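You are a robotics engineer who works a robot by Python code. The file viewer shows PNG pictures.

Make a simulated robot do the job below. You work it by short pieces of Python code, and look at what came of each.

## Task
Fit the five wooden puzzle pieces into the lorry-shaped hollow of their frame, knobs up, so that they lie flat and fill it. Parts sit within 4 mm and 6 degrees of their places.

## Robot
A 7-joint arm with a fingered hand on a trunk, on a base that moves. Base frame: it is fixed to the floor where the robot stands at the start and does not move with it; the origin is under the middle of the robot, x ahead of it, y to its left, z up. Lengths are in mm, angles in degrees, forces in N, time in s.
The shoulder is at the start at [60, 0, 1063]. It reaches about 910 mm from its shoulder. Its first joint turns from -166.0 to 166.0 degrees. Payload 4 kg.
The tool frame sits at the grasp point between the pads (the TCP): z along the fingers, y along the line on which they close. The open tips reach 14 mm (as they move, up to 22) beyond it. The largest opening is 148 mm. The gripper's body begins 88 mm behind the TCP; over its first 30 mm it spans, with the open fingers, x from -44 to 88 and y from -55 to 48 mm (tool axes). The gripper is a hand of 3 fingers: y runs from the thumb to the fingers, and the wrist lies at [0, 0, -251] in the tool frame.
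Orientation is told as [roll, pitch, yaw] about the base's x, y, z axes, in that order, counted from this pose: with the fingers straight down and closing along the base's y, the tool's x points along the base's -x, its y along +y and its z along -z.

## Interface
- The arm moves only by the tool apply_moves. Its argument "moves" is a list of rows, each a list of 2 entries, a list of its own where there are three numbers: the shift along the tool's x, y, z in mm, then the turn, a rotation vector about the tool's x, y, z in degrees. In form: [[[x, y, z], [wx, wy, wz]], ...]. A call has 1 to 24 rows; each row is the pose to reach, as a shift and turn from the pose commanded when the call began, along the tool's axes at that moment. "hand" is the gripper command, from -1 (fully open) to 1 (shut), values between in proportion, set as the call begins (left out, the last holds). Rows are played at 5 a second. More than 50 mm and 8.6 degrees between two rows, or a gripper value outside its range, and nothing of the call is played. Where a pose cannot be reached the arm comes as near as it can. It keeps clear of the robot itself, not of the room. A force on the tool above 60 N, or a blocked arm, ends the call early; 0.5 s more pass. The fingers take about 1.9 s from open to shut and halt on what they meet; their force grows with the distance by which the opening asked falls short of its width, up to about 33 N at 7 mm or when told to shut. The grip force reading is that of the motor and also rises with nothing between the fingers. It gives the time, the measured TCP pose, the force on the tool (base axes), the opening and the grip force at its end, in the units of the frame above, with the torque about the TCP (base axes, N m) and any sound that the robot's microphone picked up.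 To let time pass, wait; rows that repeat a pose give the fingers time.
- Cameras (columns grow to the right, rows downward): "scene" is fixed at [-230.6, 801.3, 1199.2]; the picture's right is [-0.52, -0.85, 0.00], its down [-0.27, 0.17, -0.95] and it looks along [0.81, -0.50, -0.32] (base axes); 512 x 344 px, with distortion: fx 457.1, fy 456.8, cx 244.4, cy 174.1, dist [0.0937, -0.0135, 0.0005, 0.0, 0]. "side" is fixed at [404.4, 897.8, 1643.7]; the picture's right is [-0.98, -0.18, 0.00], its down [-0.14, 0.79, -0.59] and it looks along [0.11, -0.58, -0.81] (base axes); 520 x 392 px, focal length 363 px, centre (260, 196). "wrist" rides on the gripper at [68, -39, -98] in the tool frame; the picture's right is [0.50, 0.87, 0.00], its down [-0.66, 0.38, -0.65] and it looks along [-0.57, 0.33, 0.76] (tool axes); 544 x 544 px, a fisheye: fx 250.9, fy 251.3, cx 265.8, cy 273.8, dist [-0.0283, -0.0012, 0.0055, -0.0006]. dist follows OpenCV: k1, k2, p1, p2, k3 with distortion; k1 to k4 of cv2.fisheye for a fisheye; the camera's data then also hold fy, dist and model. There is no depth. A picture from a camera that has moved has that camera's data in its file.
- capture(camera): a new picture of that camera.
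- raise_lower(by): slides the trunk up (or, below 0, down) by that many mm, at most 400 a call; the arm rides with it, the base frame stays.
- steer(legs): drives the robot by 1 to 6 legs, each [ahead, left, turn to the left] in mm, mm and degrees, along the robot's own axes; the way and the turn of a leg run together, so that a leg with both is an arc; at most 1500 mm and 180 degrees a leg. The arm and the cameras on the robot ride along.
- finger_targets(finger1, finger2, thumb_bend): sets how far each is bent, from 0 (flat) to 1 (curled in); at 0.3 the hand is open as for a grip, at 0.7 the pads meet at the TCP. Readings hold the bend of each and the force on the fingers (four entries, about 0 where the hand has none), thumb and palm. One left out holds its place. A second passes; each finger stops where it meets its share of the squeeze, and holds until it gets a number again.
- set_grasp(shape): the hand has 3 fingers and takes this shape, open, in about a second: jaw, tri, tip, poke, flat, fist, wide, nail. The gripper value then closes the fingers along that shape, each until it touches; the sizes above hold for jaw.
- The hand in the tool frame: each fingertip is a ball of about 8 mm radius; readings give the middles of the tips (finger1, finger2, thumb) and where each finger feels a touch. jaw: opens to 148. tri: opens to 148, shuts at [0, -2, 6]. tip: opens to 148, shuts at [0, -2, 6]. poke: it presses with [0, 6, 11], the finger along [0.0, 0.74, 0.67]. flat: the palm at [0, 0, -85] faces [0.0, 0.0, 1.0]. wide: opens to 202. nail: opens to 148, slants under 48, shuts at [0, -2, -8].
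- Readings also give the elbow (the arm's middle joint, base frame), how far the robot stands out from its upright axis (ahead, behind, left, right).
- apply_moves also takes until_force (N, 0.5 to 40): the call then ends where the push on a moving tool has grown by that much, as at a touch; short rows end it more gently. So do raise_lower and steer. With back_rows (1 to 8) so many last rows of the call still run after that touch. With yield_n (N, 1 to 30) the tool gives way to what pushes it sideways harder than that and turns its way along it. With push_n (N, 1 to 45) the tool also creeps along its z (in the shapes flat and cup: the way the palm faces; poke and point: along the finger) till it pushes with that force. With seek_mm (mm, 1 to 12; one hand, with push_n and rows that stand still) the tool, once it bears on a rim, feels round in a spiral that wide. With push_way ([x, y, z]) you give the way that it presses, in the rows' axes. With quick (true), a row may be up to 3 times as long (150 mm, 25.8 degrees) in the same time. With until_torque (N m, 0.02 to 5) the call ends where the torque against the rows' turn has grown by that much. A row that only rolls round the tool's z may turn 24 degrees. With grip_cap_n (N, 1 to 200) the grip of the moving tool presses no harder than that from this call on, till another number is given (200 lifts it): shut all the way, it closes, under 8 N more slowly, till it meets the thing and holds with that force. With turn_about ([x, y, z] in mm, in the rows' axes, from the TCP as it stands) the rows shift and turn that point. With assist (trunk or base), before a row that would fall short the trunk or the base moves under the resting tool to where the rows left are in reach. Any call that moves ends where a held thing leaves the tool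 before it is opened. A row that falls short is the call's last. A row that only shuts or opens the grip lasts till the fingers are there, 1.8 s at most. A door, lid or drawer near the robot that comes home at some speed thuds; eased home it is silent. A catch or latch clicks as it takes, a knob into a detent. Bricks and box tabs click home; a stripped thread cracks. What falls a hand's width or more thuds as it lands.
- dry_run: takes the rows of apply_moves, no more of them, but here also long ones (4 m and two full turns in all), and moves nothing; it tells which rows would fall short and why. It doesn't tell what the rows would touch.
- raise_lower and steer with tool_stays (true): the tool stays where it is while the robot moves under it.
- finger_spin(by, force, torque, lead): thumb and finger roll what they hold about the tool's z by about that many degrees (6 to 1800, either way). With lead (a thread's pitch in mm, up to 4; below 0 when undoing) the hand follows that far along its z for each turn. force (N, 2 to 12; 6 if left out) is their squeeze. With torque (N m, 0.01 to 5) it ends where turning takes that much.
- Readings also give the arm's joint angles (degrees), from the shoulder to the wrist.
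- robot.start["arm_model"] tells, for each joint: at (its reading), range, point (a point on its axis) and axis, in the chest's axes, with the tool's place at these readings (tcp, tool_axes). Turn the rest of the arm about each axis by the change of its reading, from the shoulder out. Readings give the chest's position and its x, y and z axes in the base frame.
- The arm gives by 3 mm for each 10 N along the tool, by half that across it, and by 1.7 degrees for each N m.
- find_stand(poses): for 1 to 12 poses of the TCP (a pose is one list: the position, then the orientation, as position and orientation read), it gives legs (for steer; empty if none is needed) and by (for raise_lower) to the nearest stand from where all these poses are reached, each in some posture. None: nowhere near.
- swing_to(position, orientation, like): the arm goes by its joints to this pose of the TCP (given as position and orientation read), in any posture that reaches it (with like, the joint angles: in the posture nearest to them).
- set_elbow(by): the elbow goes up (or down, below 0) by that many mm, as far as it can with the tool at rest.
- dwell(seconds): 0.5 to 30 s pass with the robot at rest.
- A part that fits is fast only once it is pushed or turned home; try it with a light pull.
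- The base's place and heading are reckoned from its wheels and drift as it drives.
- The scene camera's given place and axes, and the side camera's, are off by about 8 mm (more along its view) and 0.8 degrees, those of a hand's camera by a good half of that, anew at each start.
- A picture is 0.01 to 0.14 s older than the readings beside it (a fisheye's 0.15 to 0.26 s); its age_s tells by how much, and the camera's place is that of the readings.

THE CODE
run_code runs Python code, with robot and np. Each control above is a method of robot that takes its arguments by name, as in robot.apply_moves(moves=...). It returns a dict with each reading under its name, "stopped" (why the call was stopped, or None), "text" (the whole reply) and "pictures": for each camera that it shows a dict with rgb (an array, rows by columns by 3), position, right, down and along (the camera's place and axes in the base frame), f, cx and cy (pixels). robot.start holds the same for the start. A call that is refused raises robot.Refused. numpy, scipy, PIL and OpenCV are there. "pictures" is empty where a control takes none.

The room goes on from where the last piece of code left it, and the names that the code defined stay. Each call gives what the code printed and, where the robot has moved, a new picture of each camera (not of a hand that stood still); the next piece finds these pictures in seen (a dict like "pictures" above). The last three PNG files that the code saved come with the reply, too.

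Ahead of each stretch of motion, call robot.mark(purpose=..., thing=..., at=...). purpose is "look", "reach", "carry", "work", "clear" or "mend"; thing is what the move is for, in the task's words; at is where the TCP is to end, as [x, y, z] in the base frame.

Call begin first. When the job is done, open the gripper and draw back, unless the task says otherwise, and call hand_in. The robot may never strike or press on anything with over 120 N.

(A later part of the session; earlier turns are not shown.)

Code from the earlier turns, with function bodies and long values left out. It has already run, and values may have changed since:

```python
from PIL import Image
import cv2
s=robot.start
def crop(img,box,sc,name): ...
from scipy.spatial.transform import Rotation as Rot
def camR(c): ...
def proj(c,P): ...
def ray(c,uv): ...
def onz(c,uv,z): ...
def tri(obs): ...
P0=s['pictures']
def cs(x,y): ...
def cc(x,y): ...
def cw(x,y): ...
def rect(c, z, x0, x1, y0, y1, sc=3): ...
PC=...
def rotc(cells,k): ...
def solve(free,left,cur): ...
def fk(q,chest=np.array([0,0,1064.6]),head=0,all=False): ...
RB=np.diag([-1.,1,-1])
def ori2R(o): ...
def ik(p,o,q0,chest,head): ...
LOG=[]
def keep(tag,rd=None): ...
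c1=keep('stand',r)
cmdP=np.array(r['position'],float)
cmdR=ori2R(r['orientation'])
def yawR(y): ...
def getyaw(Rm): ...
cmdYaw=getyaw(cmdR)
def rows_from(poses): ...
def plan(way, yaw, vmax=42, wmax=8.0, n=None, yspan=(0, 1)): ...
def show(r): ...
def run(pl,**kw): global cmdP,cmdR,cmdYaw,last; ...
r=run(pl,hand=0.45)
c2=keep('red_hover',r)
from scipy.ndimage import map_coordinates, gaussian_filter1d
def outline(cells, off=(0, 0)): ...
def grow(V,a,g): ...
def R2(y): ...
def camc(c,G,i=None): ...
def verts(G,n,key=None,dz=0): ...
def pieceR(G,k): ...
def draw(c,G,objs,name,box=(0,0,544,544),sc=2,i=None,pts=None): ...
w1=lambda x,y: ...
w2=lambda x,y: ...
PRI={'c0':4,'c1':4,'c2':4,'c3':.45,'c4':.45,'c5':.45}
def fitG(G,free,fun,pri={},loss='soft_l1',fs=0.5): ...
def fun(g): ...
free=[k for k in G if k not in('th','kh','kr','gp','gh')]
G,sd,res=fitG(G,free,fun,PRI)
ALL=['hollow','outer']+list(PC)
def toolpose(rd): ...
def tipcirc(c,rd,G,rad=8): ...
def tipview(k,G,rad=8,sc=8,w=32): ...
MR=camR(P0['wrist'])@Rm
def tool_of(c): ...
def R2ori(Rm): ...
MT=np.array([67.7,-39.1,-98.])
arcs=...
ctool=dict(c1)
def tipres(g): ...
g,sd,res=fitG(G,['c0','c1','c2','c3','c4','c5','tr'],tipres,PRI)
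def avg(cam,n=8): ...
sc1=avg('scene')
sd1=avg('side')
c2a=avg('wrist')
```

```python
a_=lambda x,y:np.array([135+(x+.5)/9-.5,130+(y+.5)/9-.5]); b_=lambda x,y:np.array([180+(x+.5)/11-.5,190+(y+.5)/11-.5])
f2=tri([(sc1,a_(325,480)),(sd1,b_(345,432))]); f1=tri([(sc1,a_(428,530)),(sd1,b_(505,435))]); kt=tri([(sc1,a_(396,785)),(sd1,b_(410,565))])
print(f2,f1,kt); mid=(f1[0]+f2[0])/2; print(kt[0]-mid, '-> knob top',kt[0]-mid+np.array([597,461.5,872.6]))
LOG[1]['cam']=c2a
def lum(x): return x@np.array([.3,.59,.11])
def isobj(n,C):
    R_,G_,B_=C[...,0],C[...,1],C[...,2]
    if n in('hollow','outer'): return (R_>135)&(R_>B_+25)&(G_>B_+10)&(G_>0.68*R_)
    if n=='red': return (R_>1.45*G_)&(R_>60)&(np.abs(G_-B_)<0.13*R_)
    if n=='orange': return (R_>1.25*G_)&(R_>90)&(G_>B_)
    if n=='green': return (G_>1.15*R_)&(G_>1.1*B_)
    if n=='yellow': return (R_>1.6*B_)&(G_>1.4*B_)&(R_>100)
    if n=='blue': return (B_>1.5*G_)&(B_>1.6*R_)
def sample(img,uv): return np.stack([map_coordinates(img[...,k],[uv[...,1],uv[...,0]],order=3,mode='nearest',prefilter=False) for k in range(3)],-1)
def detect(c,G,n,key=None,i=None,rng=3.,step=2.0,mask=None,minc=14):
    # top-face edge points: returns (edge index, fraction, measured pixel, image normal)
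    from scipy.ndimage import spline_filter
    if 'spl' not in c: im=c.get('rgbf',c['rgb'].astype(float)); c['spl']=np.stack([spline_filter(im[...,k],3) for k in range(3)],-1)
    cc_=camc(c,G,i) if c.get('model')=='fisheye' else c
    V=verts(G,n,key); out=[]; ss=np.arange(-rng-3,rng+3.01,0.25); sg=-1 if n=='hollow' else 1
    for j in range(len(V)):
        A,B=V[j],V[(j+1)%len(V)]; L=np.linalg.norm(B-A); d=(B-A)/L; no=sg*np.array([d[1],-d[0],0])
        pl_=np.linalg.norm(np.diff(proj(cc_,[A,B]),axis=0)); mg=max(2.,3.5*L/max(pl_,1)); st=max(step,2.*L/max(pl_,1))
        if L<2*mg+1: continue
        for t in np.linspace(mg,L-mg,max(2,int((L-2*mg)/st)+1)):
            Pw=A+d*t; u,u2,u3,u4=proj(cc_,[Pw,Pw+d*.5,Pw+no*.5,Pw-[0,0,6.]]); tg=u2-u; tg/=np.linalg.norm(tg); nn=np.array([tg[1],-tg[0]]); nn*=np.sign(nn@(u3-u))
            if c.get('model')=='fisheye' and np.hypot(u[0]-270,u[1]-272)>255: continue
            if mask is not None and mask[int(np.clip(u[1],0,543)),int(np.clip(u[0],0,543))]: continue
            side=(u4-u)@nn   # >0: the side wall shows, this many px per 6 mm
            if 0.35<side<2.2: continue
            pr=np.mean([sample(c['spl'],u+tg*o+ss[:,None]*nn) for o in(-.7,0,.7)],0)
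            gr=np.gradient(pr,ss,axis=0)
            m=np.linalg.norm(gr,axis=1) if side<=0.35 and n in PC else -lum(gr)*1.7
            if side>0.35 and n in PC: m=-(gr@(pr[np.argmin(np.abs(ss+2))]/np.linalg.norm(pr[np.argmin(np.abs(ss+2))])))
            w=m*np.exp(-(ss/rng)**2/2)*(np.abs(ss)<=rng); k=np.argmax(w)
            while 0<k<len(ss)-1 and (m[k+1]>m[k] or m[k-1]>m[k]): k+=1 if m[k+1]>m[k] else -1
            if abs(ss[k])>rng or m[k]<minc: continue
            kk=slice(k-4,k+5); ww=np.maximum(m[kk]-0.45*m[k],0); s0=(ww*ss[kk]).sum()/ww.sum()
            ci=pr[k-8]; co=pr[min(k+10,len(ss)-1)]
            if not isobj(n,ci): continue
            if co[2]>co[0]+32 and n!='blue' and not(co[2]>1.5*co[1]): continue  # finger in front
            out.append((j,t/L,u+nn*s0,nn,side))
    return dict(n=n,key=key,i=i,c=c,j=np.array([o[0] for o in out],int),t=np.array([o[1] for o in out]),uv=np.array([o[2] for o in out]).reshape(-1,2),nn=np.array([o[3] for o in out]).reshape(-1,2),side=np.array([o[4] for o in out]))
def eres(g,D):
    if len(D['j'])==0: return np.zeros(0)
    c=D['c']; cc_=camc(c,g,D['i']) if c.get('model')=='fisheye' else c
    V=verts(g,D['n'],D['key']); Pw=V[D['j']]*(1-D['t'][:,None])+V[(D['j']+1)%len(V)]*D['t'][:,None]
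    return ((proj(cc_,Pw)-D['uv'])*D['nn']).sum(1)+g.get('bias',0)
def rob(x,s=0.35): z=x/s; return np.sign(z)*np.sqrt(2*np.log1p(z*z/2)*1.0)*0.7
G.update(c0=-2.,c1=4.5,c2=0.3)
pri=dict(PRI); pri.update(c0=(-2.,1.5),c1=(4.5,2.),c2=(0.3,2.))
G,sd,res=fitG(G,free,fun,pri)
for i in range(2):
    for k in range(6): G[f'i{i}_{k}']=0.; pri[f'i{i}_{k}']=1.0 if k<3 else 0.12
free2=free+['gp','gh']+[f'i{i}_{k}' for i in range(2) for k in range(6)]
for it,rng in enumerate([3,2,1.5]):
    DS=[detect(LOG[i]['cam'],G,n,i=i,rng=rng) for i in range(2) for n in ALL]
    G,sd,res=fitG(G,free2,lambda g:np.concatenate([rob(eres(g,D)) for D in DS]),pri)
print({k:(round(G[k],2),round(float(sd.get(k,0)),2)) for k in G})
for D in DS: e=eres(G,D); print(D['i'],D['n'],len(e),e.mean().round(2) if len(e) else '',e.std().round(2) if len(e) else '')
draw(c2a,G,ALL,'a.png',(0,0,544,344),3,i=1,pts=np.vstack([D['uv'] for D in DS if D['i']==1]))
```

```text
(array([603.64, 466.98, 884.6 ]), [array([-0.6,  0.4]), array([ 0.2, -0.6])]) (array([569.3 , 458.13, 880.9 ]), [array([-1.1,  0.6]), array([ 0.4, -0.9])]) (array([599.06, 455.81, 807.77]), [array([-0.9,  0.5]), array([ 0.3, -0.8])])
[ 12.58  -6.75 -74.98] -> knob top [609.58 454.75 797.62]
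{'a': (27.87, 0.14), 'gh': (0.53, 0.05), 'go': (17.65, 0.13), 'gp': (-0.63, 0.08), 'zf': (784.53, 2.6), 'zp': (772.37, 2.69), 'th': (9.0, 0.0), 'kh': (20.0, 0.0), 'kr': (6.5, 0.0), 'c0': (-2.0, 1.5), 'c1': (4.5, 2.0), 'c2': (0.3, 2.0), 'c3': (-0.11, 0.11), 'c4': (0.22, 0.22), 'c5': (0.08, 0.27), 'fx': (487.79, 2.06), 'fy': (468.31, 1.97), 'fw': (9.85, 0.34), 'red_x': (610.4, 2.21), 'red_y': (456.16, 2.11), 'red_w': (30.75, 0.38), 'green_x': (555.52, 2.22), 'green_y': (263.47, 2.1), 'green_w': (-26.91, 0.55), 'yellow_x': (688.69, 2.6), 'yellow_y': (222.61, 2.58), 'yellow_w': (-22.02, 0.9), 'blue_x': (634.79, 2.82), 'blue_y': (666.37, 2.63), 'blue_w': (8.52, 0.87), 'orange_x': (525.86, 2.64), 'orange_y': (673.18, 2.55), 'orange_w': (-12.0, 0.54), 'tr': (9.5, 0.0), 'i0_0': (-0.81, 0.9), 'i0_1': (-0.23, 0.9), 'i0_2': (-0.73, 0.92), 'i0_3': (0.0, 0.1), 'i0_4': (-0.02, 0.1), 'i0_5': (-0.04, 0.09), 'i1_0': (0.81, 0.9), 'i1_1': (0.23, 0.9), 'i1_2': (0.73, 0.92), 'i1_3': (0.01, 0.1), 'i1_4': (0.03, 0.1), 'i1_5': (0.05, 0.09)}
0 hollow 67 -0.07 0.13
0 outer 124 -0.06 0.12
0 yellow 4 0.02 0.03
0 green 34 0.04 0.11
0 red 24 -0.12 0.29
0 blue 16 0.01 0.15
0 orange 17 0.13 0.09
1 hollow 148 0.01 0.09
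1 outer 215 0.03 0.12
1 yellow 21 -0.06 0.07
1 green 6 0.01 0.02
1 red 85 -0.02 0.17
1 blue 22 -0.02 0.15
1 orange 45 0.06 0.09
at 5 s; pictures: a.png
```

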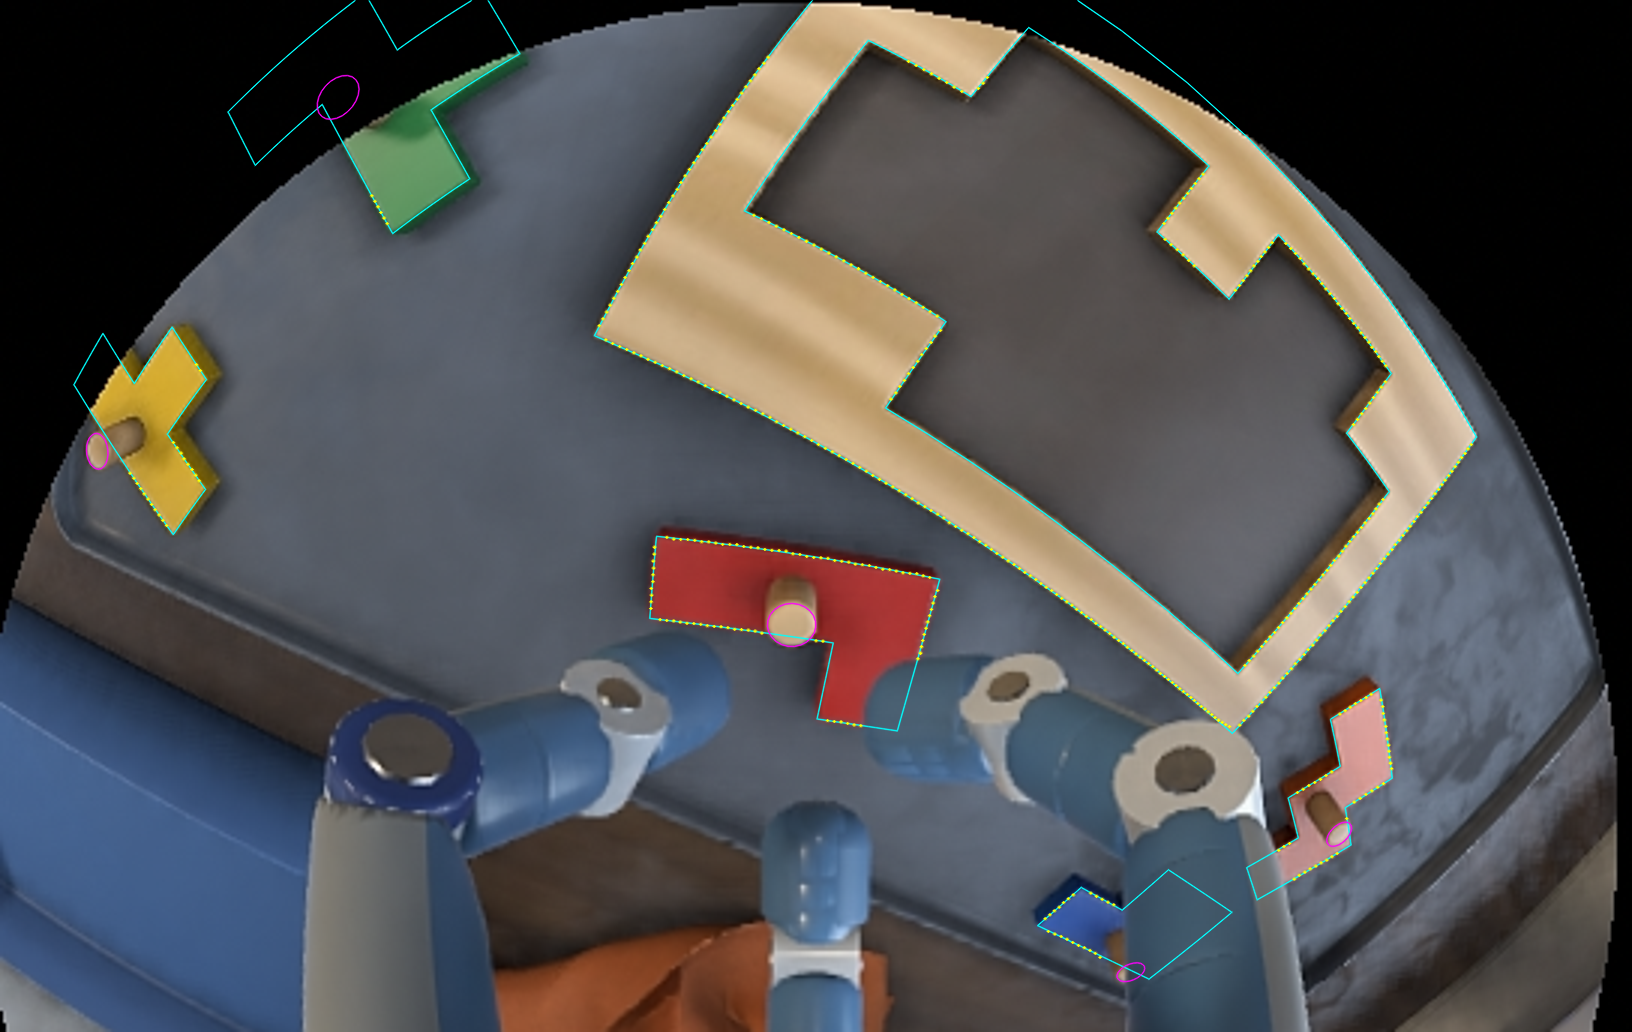

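```python
def keep(tag,rd=None,n=8):
    c=avg('wrist',n); LOG.append(dict(tag=tag,cam=c,rd=rd)); i=len(LOG)-1
    for k in range(6): G[f'i{i}_{k}']=0.; pri[f'i{i}_{k}']=1.0 if k<3 else 0.12
    LOG[i]['cmd']=(cmdP.copy(),cmdR.copy())
    p,Rm=tool_of(c); print('img',i,tag,'tool from cam',p,R2ori(Rm),'cmd',cmdP,round(cmdYaw,2)); return i
robot.mark(purpose='reach',thing='red puzzle piece',at=[611,459,791])
r=run(plan([[611,459,850],[611,459,812]],10,vmax=22),hand=0.38)
i=keep('red_low',r)
draw(LOG[i]['cam'],G,ALL,'a.png',(100,100,444,400),4,i=i)
```

```text
{'t': 6.6, 'stopped': None, 'position': [612.1, 459.4, 811.4], 'orientation': [0.0, 0.1, 10.1], 'force': [0.1, 0.5, -0.5], 'torque': [0.0, -0.01, -0.04], 'finger_gap': 47.0, 'grasp_force': 0.2, 'finger forces': [0.0, 0.0, 0.0, 0.0, 0.0, 0.0], 'fingertips': [[27.1, 16.2, 5.0], [-27.0, 16.2, 5.6], [0.4, -31.1, 6.1]], 'joint angles': [8.7, 45.4, 5.7, 91.9, -5.9, 43.1, -90.3], 'chest position': [44.0, 400.5, 1063.4]}
img 2 red_low tool from cam [612.15 460.12 810.99] [ 0.04  0.03 10.2 ] cmd [611. 459. 812.] 10
at 7 s; pictures: scene, wrist, side, a.png
```

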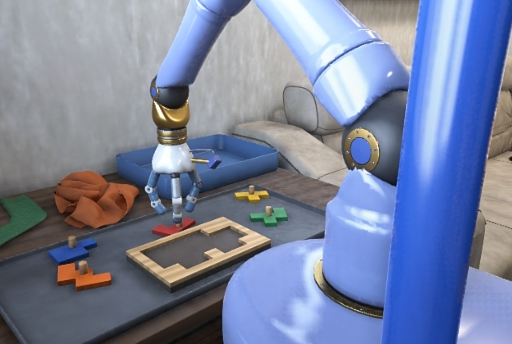

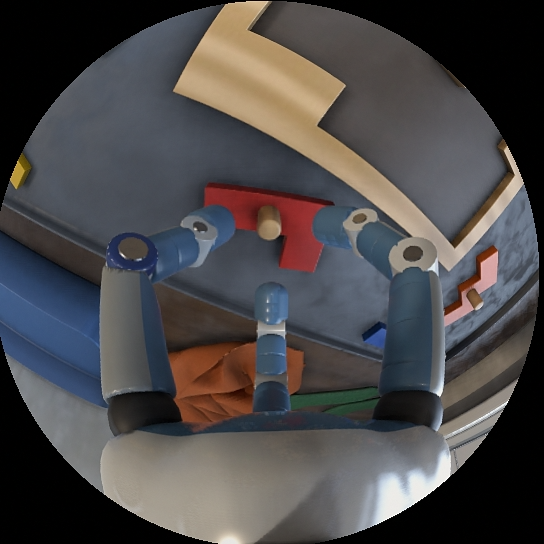

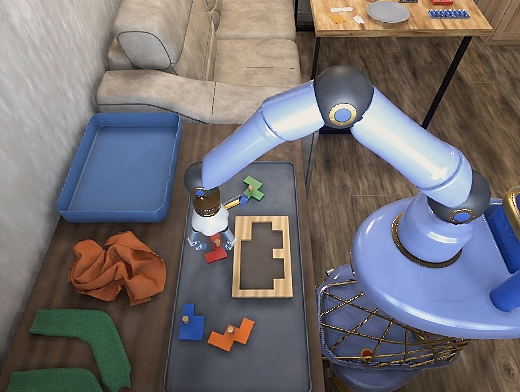

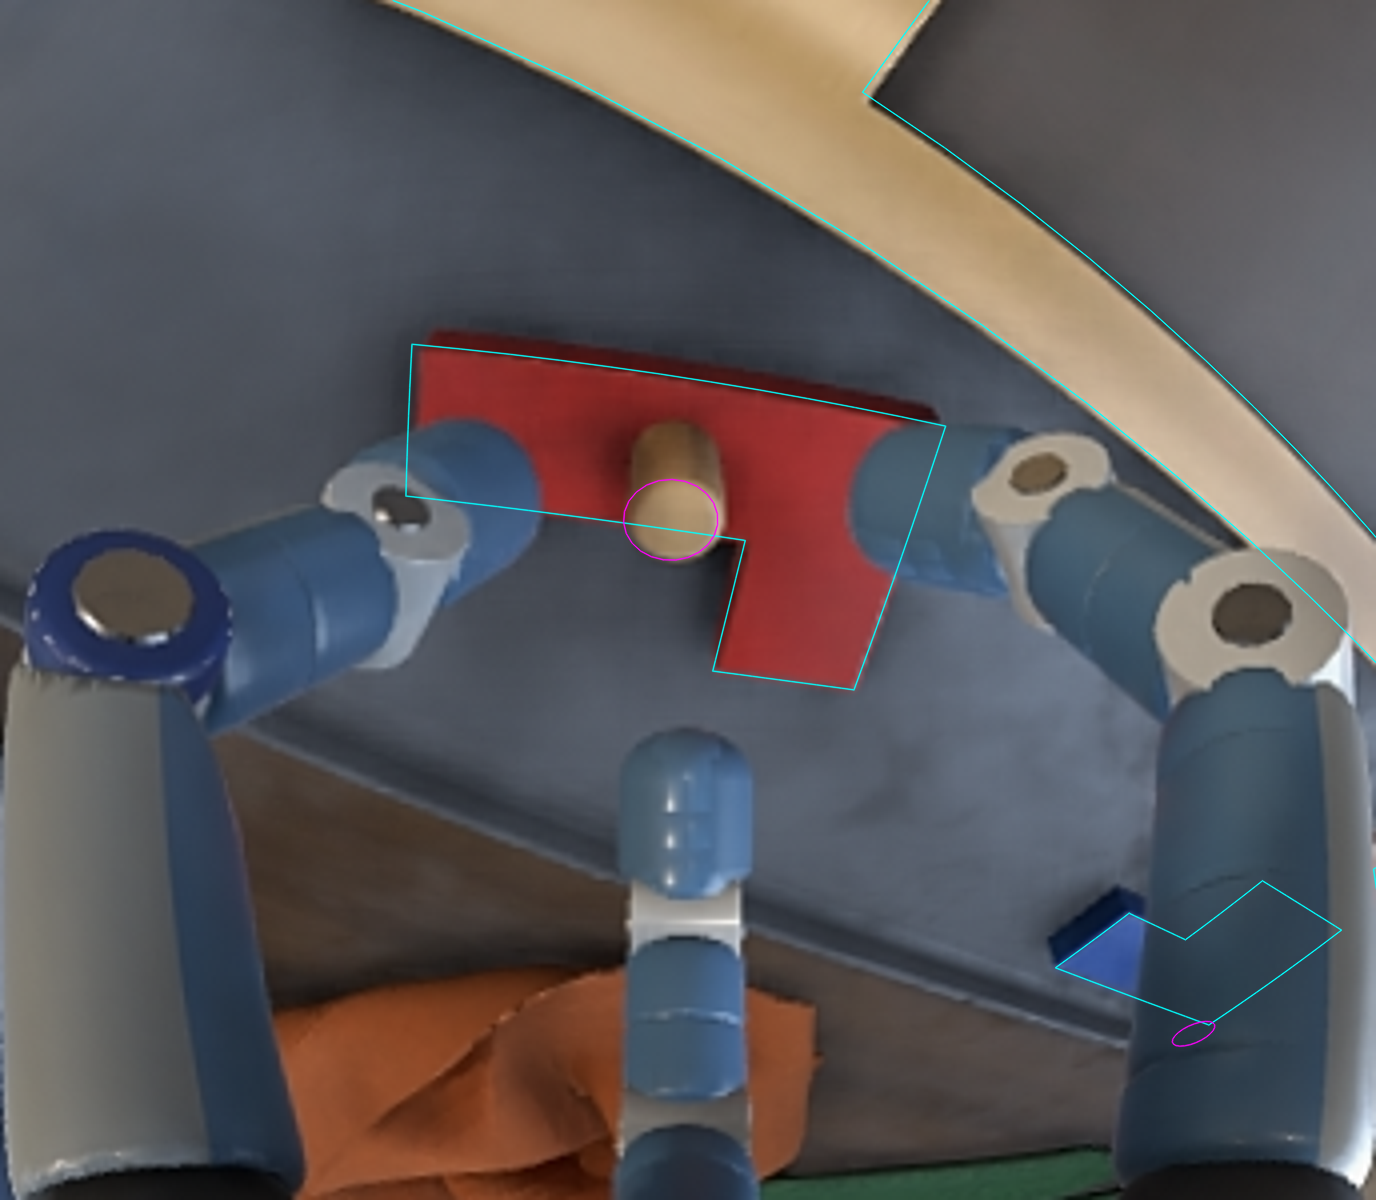

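```python
VIS={0:[(n,None) for n in ALL],1:[(n,None) for n in ALL],2:[(n,None) for n in ['hollow','outer','red','orange','blue']]}
DET={}
def ikeys(i): return [f'i{i}_{k}' for k in range(6)]
def local(i,extra=[],rngs=(5,3,2,1.5),pr=None,mask=None):
    global G
    for rng in rngs:
        DET[i]=[detect(LOG[i]['cam'],G,n,key=k,i=i,rng=rng,mask=mask) for n,k in VIS[i]]
        G,sd,res=fitG(G,ikeys(i)+extra,lambda g:np.concatenate([rob(eres(g,D),0.35*max(1,rng/2)) for D in DET[i]]),{**pri,**(pr or {})})
    print({k:(round(G[k],2),round(float(sd.get(k,0)),2)) for k in ikeys(i)+extra})
    print([(D['n'],len(D['j']),round(float(eres(G,D).mean()),2),round(float(eres(G,D).std()),2)) for D in DET[i] if len(D['j'])])
for i in (0,1): DET[i]=[D for D in DS if D['i']==i]
local(2)
GF=free+['gp','gh']
def glob(extra=[],verbose=True):
    global G
    fr=GF+extra+[k for i in DET for k in ikeys(i)]
    G,sd,res=fitG(G,fr,lambda g:np.concatenate([rob(eres(g,D)) for i in DET for D in DET[i]]),pri)
    print({k:(round(G[k],2),round(float(sd.get(k,0)),2)) for k in GF+extra})
    for i in DET: print(i,LOG[i]['tag'],np.array([G[k] for k in ikeys(i)]),[(D['n'],len(D['j']),round(float(eres(G,D).std()),2)) for D in DET[i] if len(D['j'])])
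glob()
def truetool(i):
    p,Rm=tool_of(LOG[i]['cam']); e=np.array([G[k] for k in ikeys(i)]); return p+e[:3],Rot.from_rotvec(np.radians(e[3:])).as_matrix().T@Rm
p,Rm=truetool(2); print('knob base in tool',Rm.T@(np.array([G['red_x'],G['red_y'],G['zp']])-p), p)
def tipview2(i,rad=8.5,sc=8,w=32):
    c,rd=LOG[i]['cam'],LOG[i]['rd']; ims=[]; cc_=camc(ctool,G)
    for t in rd['fingertips']:
        d=np.array(t)-cc_['position']; D=np.linalg.norm(d); d/=D
        e1=np.cross(d,[0,0,1.]); e1/=np.linalg.norm(e1); e2=np.cross(d,e1); a=np.linspace(0,6.283,40); al=np.arcsin(rad/D)
        cv=proj(cc_,cc_['position']+100*(np.cos(al)*d+np.sin(al)*(np.cos(a)[:,None]*e1+np.sin(a)[:,None]*e2)))
        m=np.round(cv.mean(0)).astype(int); box=(m[0]-w,m[1]-w,m[0]+w,m[1]+w)
        im=np.array(Image.fromarray(c['rgb']).crop(box).resize((2*w*sc,2*w*sc),Image.BICUBIC))
        cv2.polylines(im,[np.round(((cv-box[:2]+.5)*sc-.5)*16).astype(np.int32)],True,(255,255,0),1,cv2.LINE_AA,4); ims.append(im)
    return np.hstack(ims)
Image.fromarray(np.vstack([tipview2(0),tipview2(2)])).save('b.png')
draw(LOG[2]['cam'],G,ALL,'a.png',(190,160,350,290),8,i=2)
sc2=avg('scene'); crop(sc2['rgb'],(135,170,235,250),10,'c.png')
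```

```text
{'i2_0': (-0.7, 0.11), 'i2_1': (-1.43, 0.1), 'i2_2': (2.08, 0.09), 'i2_3': (0.13, 0.03), 'i2_4': (0.03, 0.04), 'i2_5': (0.01, 0.02)}
[('hollow', 145, 0.01, 0.1), ('outer', 146, 0.03, 0.1), ('red', 73, -0.07, 0.25), ('orange', 37, 0.08, 0.26), ('blue', 16, -0.09, 0.17)]
{'a': (27.98, 0.11), 'go': (17.73, 0.1), 'zf': (782.83, 2.29), 'zp': (770.8, 2.33), 'c0': (-2.0, 1.5), 'c1': (4.51, 2.0), 'c2': (0.3, 2.0), 'c3': (-0.11, 0.09), 'c4': (0.16, 0.2), 'c5': (0.21, 0.24), 'fx': (487.94, 1.96), 'fy': (469.16, 1.87), 'fw': (10.02, 0.31), 'red_x': (611.09, 2.02), 'red_y': (457.15, 1.94), 'red_w': (30.82, 0.32), 'green_x': (556.41, 2.09), 'green_y': (263.66, 1.95), 'green_w': (-26.77, 0.53), 'yellow_x': (690.17, 2.34), 'yellow_y': (222.99, 2.34), 'yellow_w': (-21.85, 0.87), 'blue_x': (635.11, 2.53), 'blue_y': (668.32, 2.27), 'blue_w': (8.66, 0.77), 'orange_x': (525.62, 2.43), 'orange_y': (674.84, 2.22), 'orange_w': (-11.85, 0.45), 'gp': (-0.63, 0.06), 'gh': (0.54, 0.05)}
0 stand [-1.12 -0.12 -0.71 -0.02 -0.04 -0.04] [('hollow', 67, 0.13), ('outer', 124, 0.13), ('yellow', 4, 0.02), ('green', 34, 0.11), ('red', 24, 0.31), ('blue', 16, 0.15), ('orange', 17, 0.09)]
1 red_hover [ 1.29  0.85 -0.18 -0.03  0.02  0.04] [('hollow', 148, 0.09), ('outer', 215, 0.12), ('yellow', 21, 0.07), ('green', 6, 0.02), ('red', 85, 0.17), ('blue', 22, 0.15), ('orange', 45, 0.09)]
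2 red_low [-0.17 -0.73  0.89  0.08  0.03 -0.  ] [('hollow', 145, 0.1), ('outer', 146, 0.09), ('red', 73, 0.21), ('orange', 37, 0.26), ('blue', 16, 0.15)]
knob base in tool [ 1.27 -2.01 41.08] [611.99 459.39 811.88]
at 7 s; pictures: b.png, a.png, c.png
```

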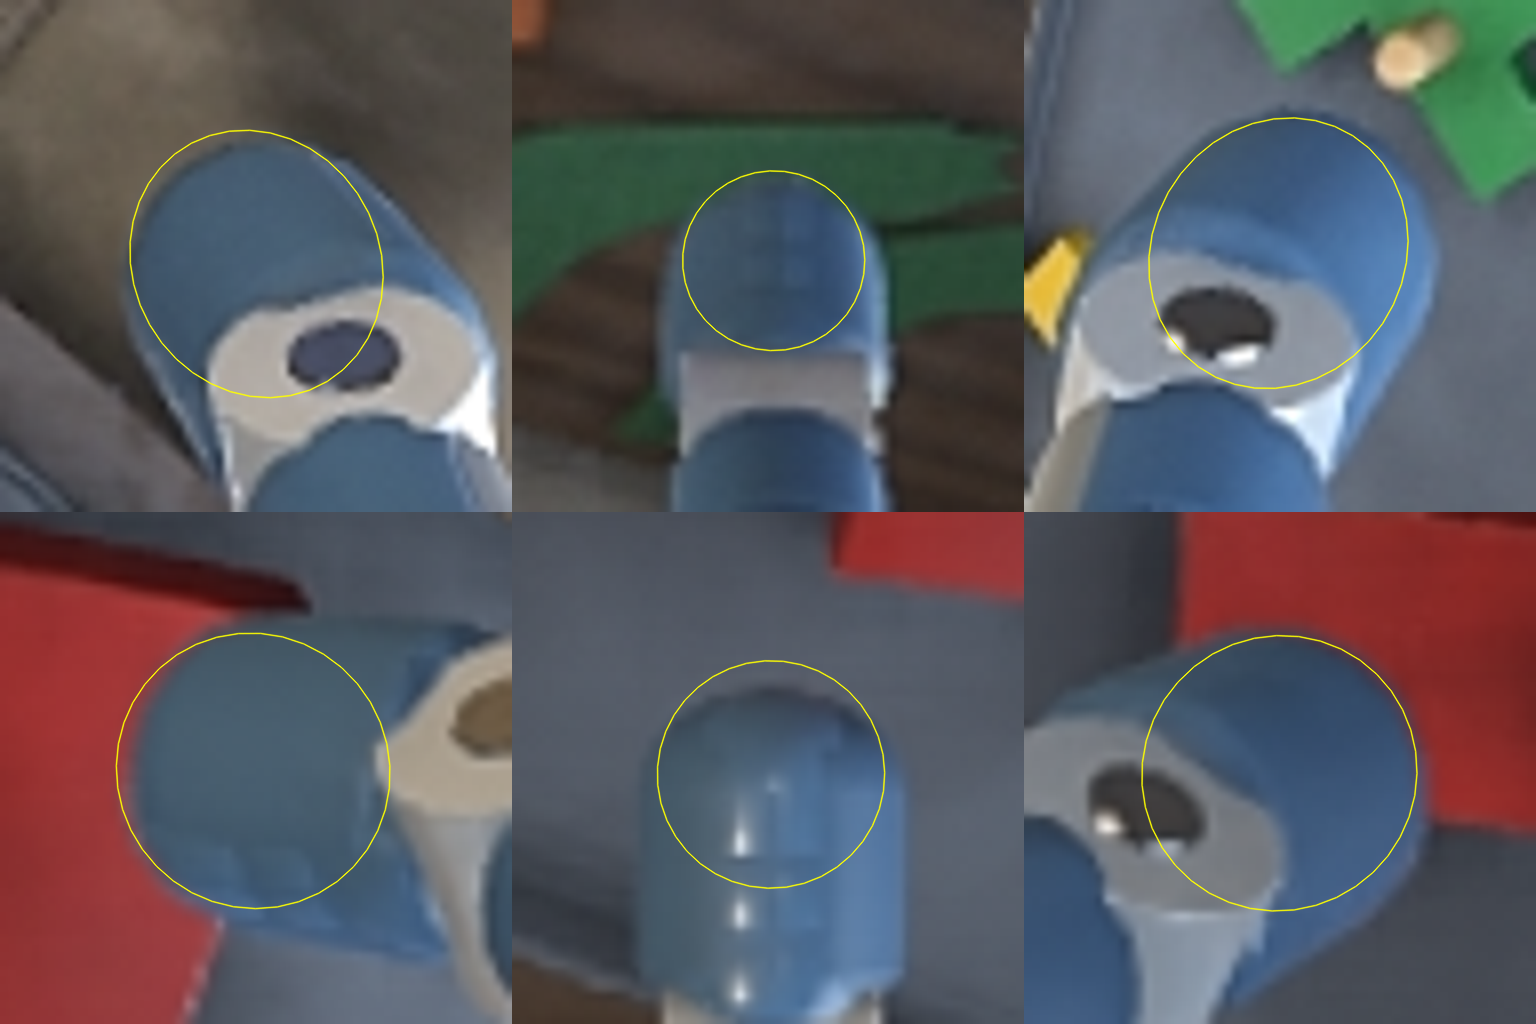

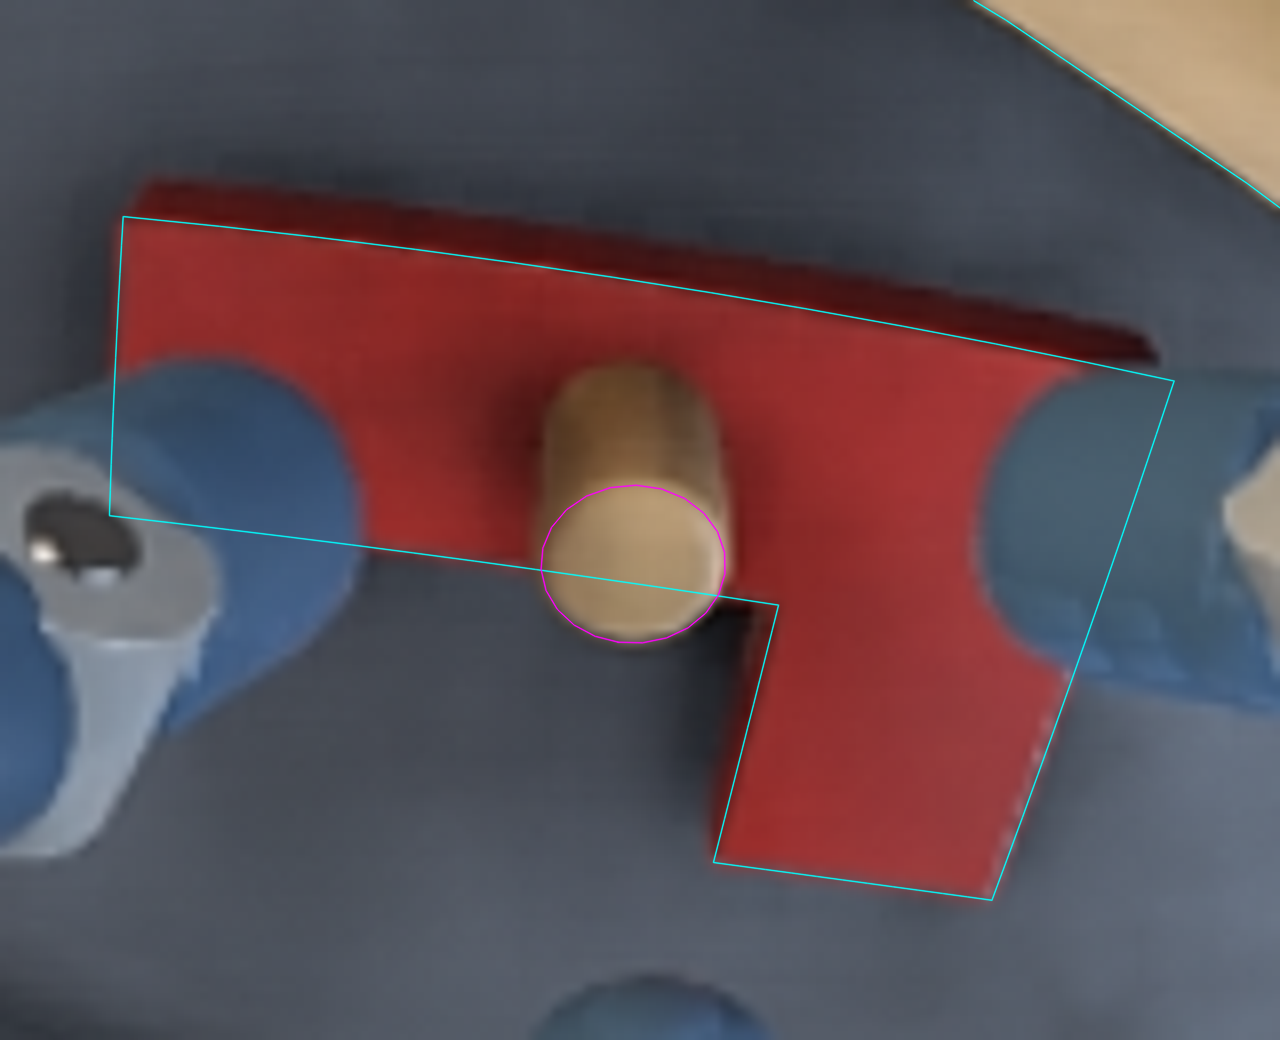

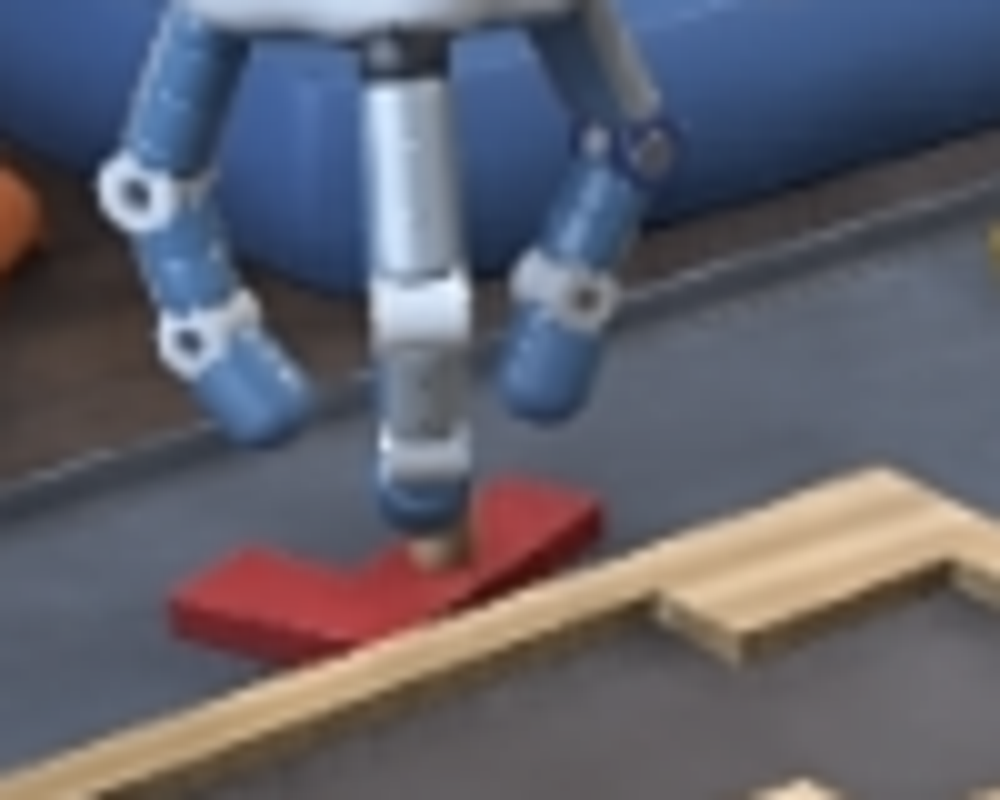

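```python
G['kr']=7.
r=run(plan([[609.5,456.8,800],[609.5,456.8,789.5]],10,vmax=8),until_force=4)
if r['stopped'] is None:
    r=run(([(cmdP.copy(),cmdR.copy())],cmdYaw),hand=1,grip_cap_n=12)
i=keep('red_grip',r)
draw(LOG[i]['cam'],G,ALL,'a.png',(150,140,400,360),5,i=i)
sc2=avg('scene'); crop(sc2['rgb'],(135,170,235,250),10,'c.png')
```

```text
{'t': 8.0, 'stopped': None, 'position': [609.5, 457.7, 789.4], 'orientation': [0.0, 0.0, 10.1], 'force': [0.1, 0.4, -0.3], 'torque': [-0.01, 0.01, -0.01], 'finger_gap': 47.0, 'grasp_force': 0.1, 'finger forces': [0.0, 0.0, 0.1, 0.1, 0.1, 0.1], 'fingertips': [[27.1, 16.2, 5.0], [-27.0, 16.2, 5.6], [0.4, -31.1, 6.1]], 'joint angles': [8.9, 47.6, 5.5, 92.4, -6.3, 40.3, -90.3], 'chest position': [44.0, 400.4, 1063.4]}
{'t': 10.2, 'stopped': None, 'position': [609.5, 457.8, 789.3], 'orientation': [0.0, 0.0, 10.1], 'force': [-0.1, 0.7, 0.4], 'torque': [0.0, 0.02, -0.02], 'finger_gap': 9.7, 'grasp_force': 12.5, 'finger forces': [10.3, 9.6, 0.0, 0.0, 10.4, 0.0], 'fingertips': [[12.2, 7.3, 4.5], [-11.4, 7.8, 5.1], [0.1, -9.0, 5.1]], 'joint angles': [8.8, 47.6, 5.5, 92.5, -6.3, 40.3, -90.3], 'chest position': [44.0, 400.5, 1063.3]}
  > mean force: [0.17, -0.07, -0.01]
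  > touch: [[6.8, 5.1, 4.4], [-6.1, 5.2, 5.0], [-0.6, -3.5, 6.3]]
img 3 red_grip tool from cam [610.55 456.56 788.64] [ 0.06  0.08 10.31] cmd [609.5 456.8 789.5] 10
at 10 s; pictures: scene, wrist, side, a.png, c.png
```

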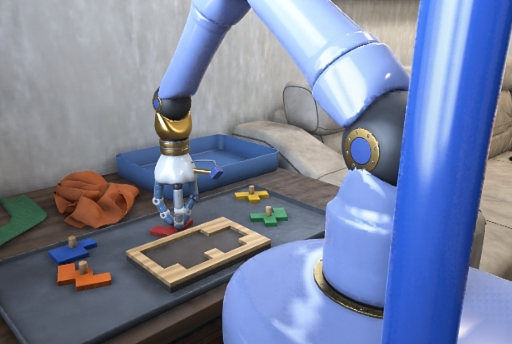

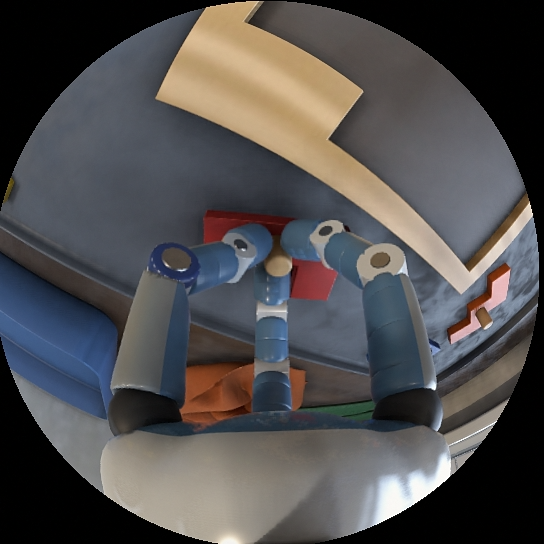

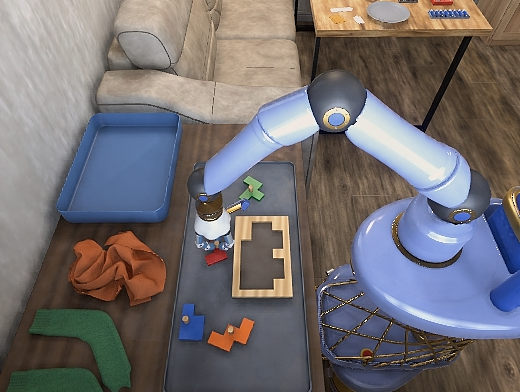

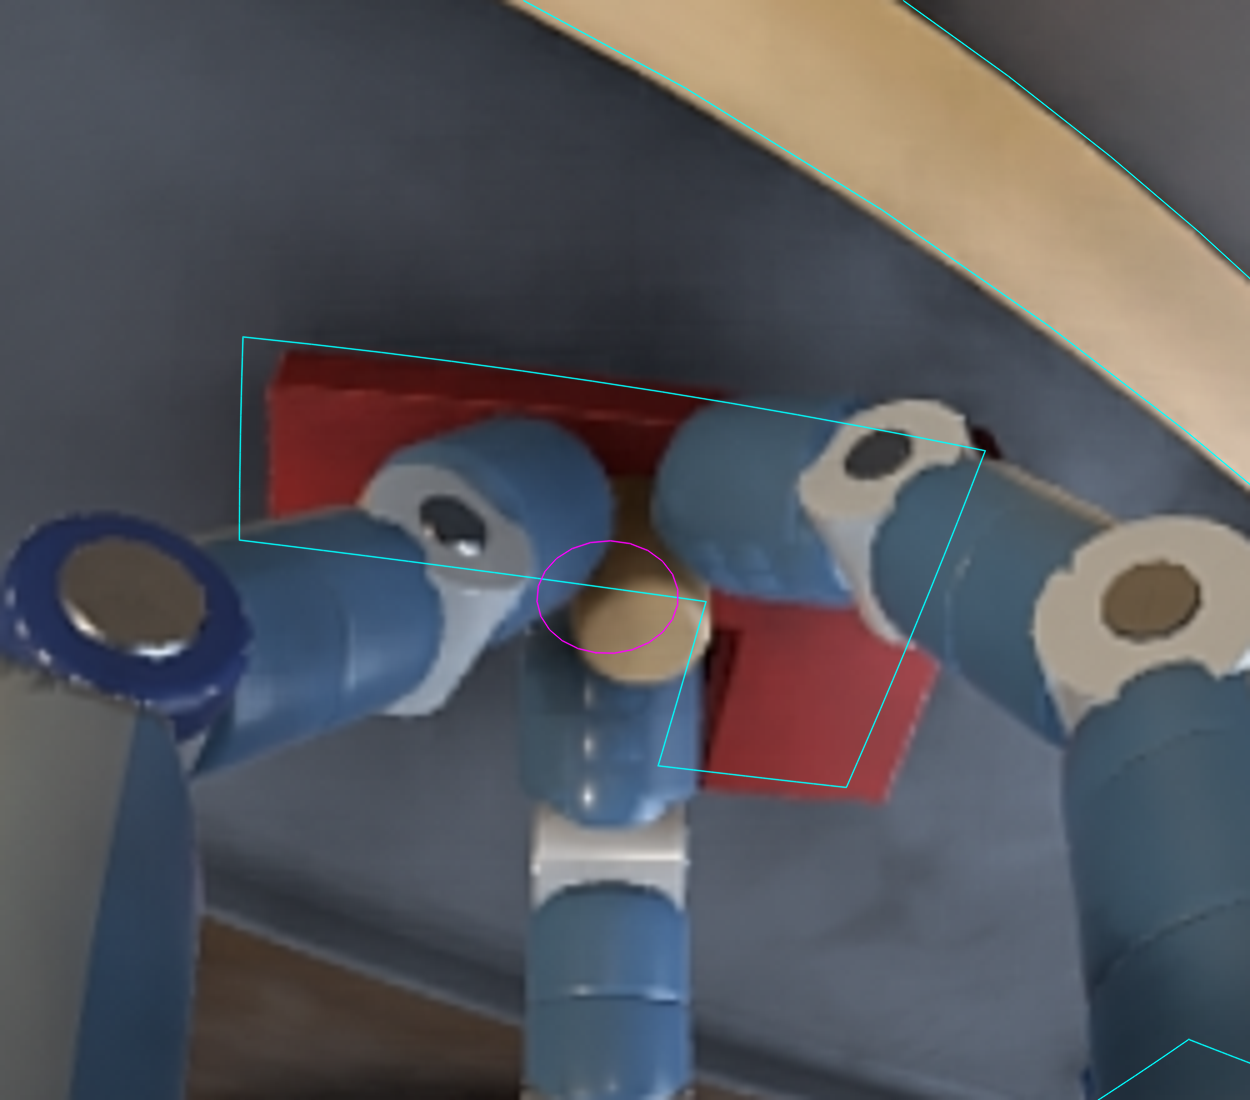

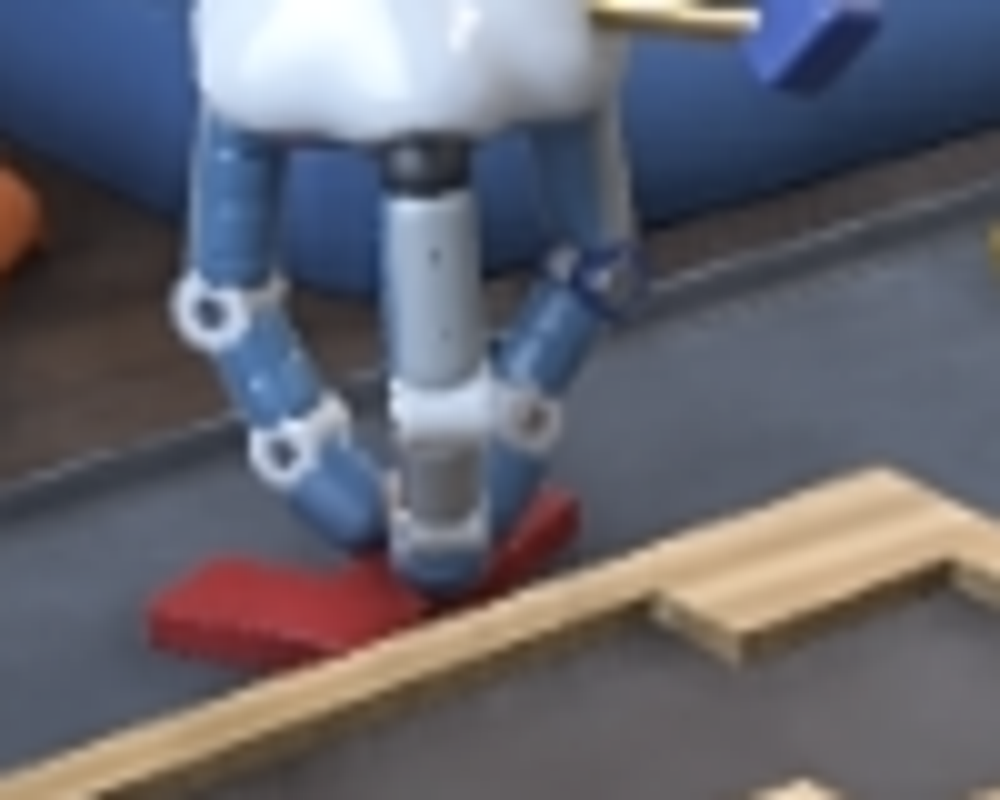

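```python
def polymask(polys,box0,sc,dil=3):
    m=np.zeros((544,544),np.uint8)
    for p in polys: cv2.fillPoly(m,[np.round(np.array(box0)+(np.array(p)+.5)/sc-.5).astype(np.int32)],1)
    return cv2.dilate(m,cv2.getStructuringElement(cv2.MORPH_ELLIPSE,(2*dil+1,2*dil+1)))
MG=polymask([[(0,570),(60,515),(140,515),(200,540),(355,505),(385,460),(470,425),(540,418),(595,455),(615,510),(580,600),(440,710),(380,715),(200,780),(185,1100),(190,1500),(-260,1500),(-200,900)],
[(655,500),(675,430),(720,402),(850,400),(920,398),(975,430),(1000,465),(1110,520),(1190,515),(1270,560),(1300,700),(1450,1300),(1100,1400),(1062,745),(890,645),(850,605),(700,590)],
[(520,620),(570,580),(700,580),(712,640),(700,800),(700,1400),(520,1400)]],(150,140),5,2)
MG[410:]=1
def knobpts(c,G,key,i,rng=2.5,angs=None):
    cc_=camc(c,G,i); out=[]; ss=np.arange(-rng-2,rng+2.01,.25); Rm=pieceR(G,key); o=np.array([G[key+'_x'],G[key+'_y'],G.get(key+'_z',G['zp'])])
    v=cc_['position']-o; a0=np.arctan2(*((Rm.T@v)[1::-1]))
    for a in a0+np.pi+np.radians(np.arange(-70,71,14)):
        e=np.array([np.cos(a),np.sin(a),0]); u,u3,ua,ub=proj(cc_,[o+Rm@(G['kr']*np.array([np.cos(a+da),np.sin(a+da),0])*f+[0,0,G['kh']]) for da,f in((0,1),(0,1.1),(.05,1),(-.05,1))])
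        tg=(ua-ub)/np.linalg.norm(ua-ub); nn=np.array([tg[1],-tg[0]]); nn*=np.sign(nn@(u3-u))
        pr=sample(c['spl'],u+ss[:,None]*nn); gr=np.gradient(pr,ss,axis=0); m=np.maximum(-(gr[:,0]+gr[:,1]),0); k=np.argmax(m*(np.abs(ss)<=rng))
        if m[k]<15: continue
        kk=slice(k-4,k+5); ww=np.maximum(m[kk]-.45*m[k],0); out.append((a,u+nn*(ww*ss[kk]).sum()/ww.sum(),nn))
    return dict(n='knob',key=key,i=i,c=c,j=np.array([o[0] for o in out]),uv=np.array([o[1] for o in out]).reshape(-1,2),nn=np.array([o[2] for o in out]).reshape(-1,2))
eres0=eres
def eres(g,D):
    if D['n']!='knob' or len(D['j'])==0: return eres0(g,D)
    key=D['key']; Pw=np.c_[g['kr']*np.cos(D['j']),g['kr']*np.sin(D['j']),np.full(len(D['j']),g['kh'])]@pieceR(g,key).T+[g[key+'_x'],g[key+'_y'],g.get(key+'_z',g['zp'])]
    return ((proj(camc(D['c'],g,D['i']),Pw)-D['uv'])*D['nn']).sum(1)
# knob size from the free views
KD=[knobpts(LOG[i]['cam'],G,n,i) for i,n in[(1,'red'),(2,'red'),(1,'yellow'),(1,'orange'),(2,'orange'),(0,'green'),(0,'red')]]
G,sd,res=fitG(G,['kr','kh'],lambda g:np.concatenate([rob(eres(g,D)) for D in KD])); print('knob',G['kr'],G['kh'],sd,[eres(G,D).std().round(2) for D in KD if len(D['j'])])
VIS[3]=[(n,None) for n in ['hollow','outer','orange']]
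local(3,mask=MG)
def pk(key): return [key+x for x in('_x','_y','_z','_w','_rx','_ry')]
def fitpiece(i,n,key,init=None,rngs=(6,4,2.5,1.5),pr=None,mask=None,knob=True,fr=None):
    global G
    if init is not None: G.update(zip(pk(key),map(float,init)))
    c=LOG[i]['cam']
    for rng in rngs:
        Ds=[detect(c,G,n,key=key,i=i,rng=rng,mask=mask,step=1.2,minc=9)]+([knobpts(c,G,key,i,rng)] if knob else [])
        G,sd,res=fitG(G,fr or pk(key),lambda g:np.concatenate([rob(eres(g,D),0.35*max(1,rng/2)) for D in Ds]),pr or {key+'_rx':3.,key+'_ry':3.})
    print({k:(round(G[k],2),round(float(sd.get(k,0)),2)) for k in pk(key)},[(len(D['j']),eres(G,D).std().round(2)) for D in Ds if len(D['j'])])
    p,Rm=truetool(i); o=np.array([G[k] for k in pk(key)[:3]]); t=Rm.T@(o-p); Rr=Rm.T@pieceR(G,key)
    print(' in tool',t,Rot.from_matrix(RB@Rr).as_euler('zxy',degrees=True))
    return Ds,(t,Rr)
Ds,inh=fitpiece(3,'red','red3',[612.5,461,G['zp'],34,0,0],mask=MG)
draw(LOG[3]['cam'],G,['hollow','outer',('red','red3')],'a.png',(180,180,360,320),8,i=3,pts=np.vstack([D['uv'] for D in Ds]))
```

```text
knob 6.4932800367728625 19.61284191164274 {'kr': np.float64(0.1465938289613887), 'kh': np.float64(0.23403312044913674)} [np.float64(0.18), np.float64(0.25), np.float64(0.15), np.float64(1.49), np.float64(0.09), np.float64(0.11), np.float64(0.13)]
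{'i3_0': (-0.94, 0.19), 'i3_1': (0.52, 0.11), 'i3_2': (-1.09, 0.09), 'i3_3': (0.15, 0.05), 'i3_4': (0.13, 0.1), 'i3_5': (0.14, 0.02)}
[('hollow', 124, 0.05, 0.13), ('outer', 118, 0.02, 0.1), ('orange', 7, -0.1, 0.27)]
{'red3_x': (610.18, 0.14), 'red3_y': (461.68, 0.11), 'red3_z': (772.1, 0.22), 'red3_w': (32.97, 0.16), 'red3_rx': (-0.74, 0.21), 'red3_ry': (-0.37, 0.4)} [(74, np.float64(0.34)), (11, np.float64(0.26))]
 in tool [-1.37  4.46 15.44] [22.79 -0.68 -0.22]
at 10 s; pictures: a.png
```

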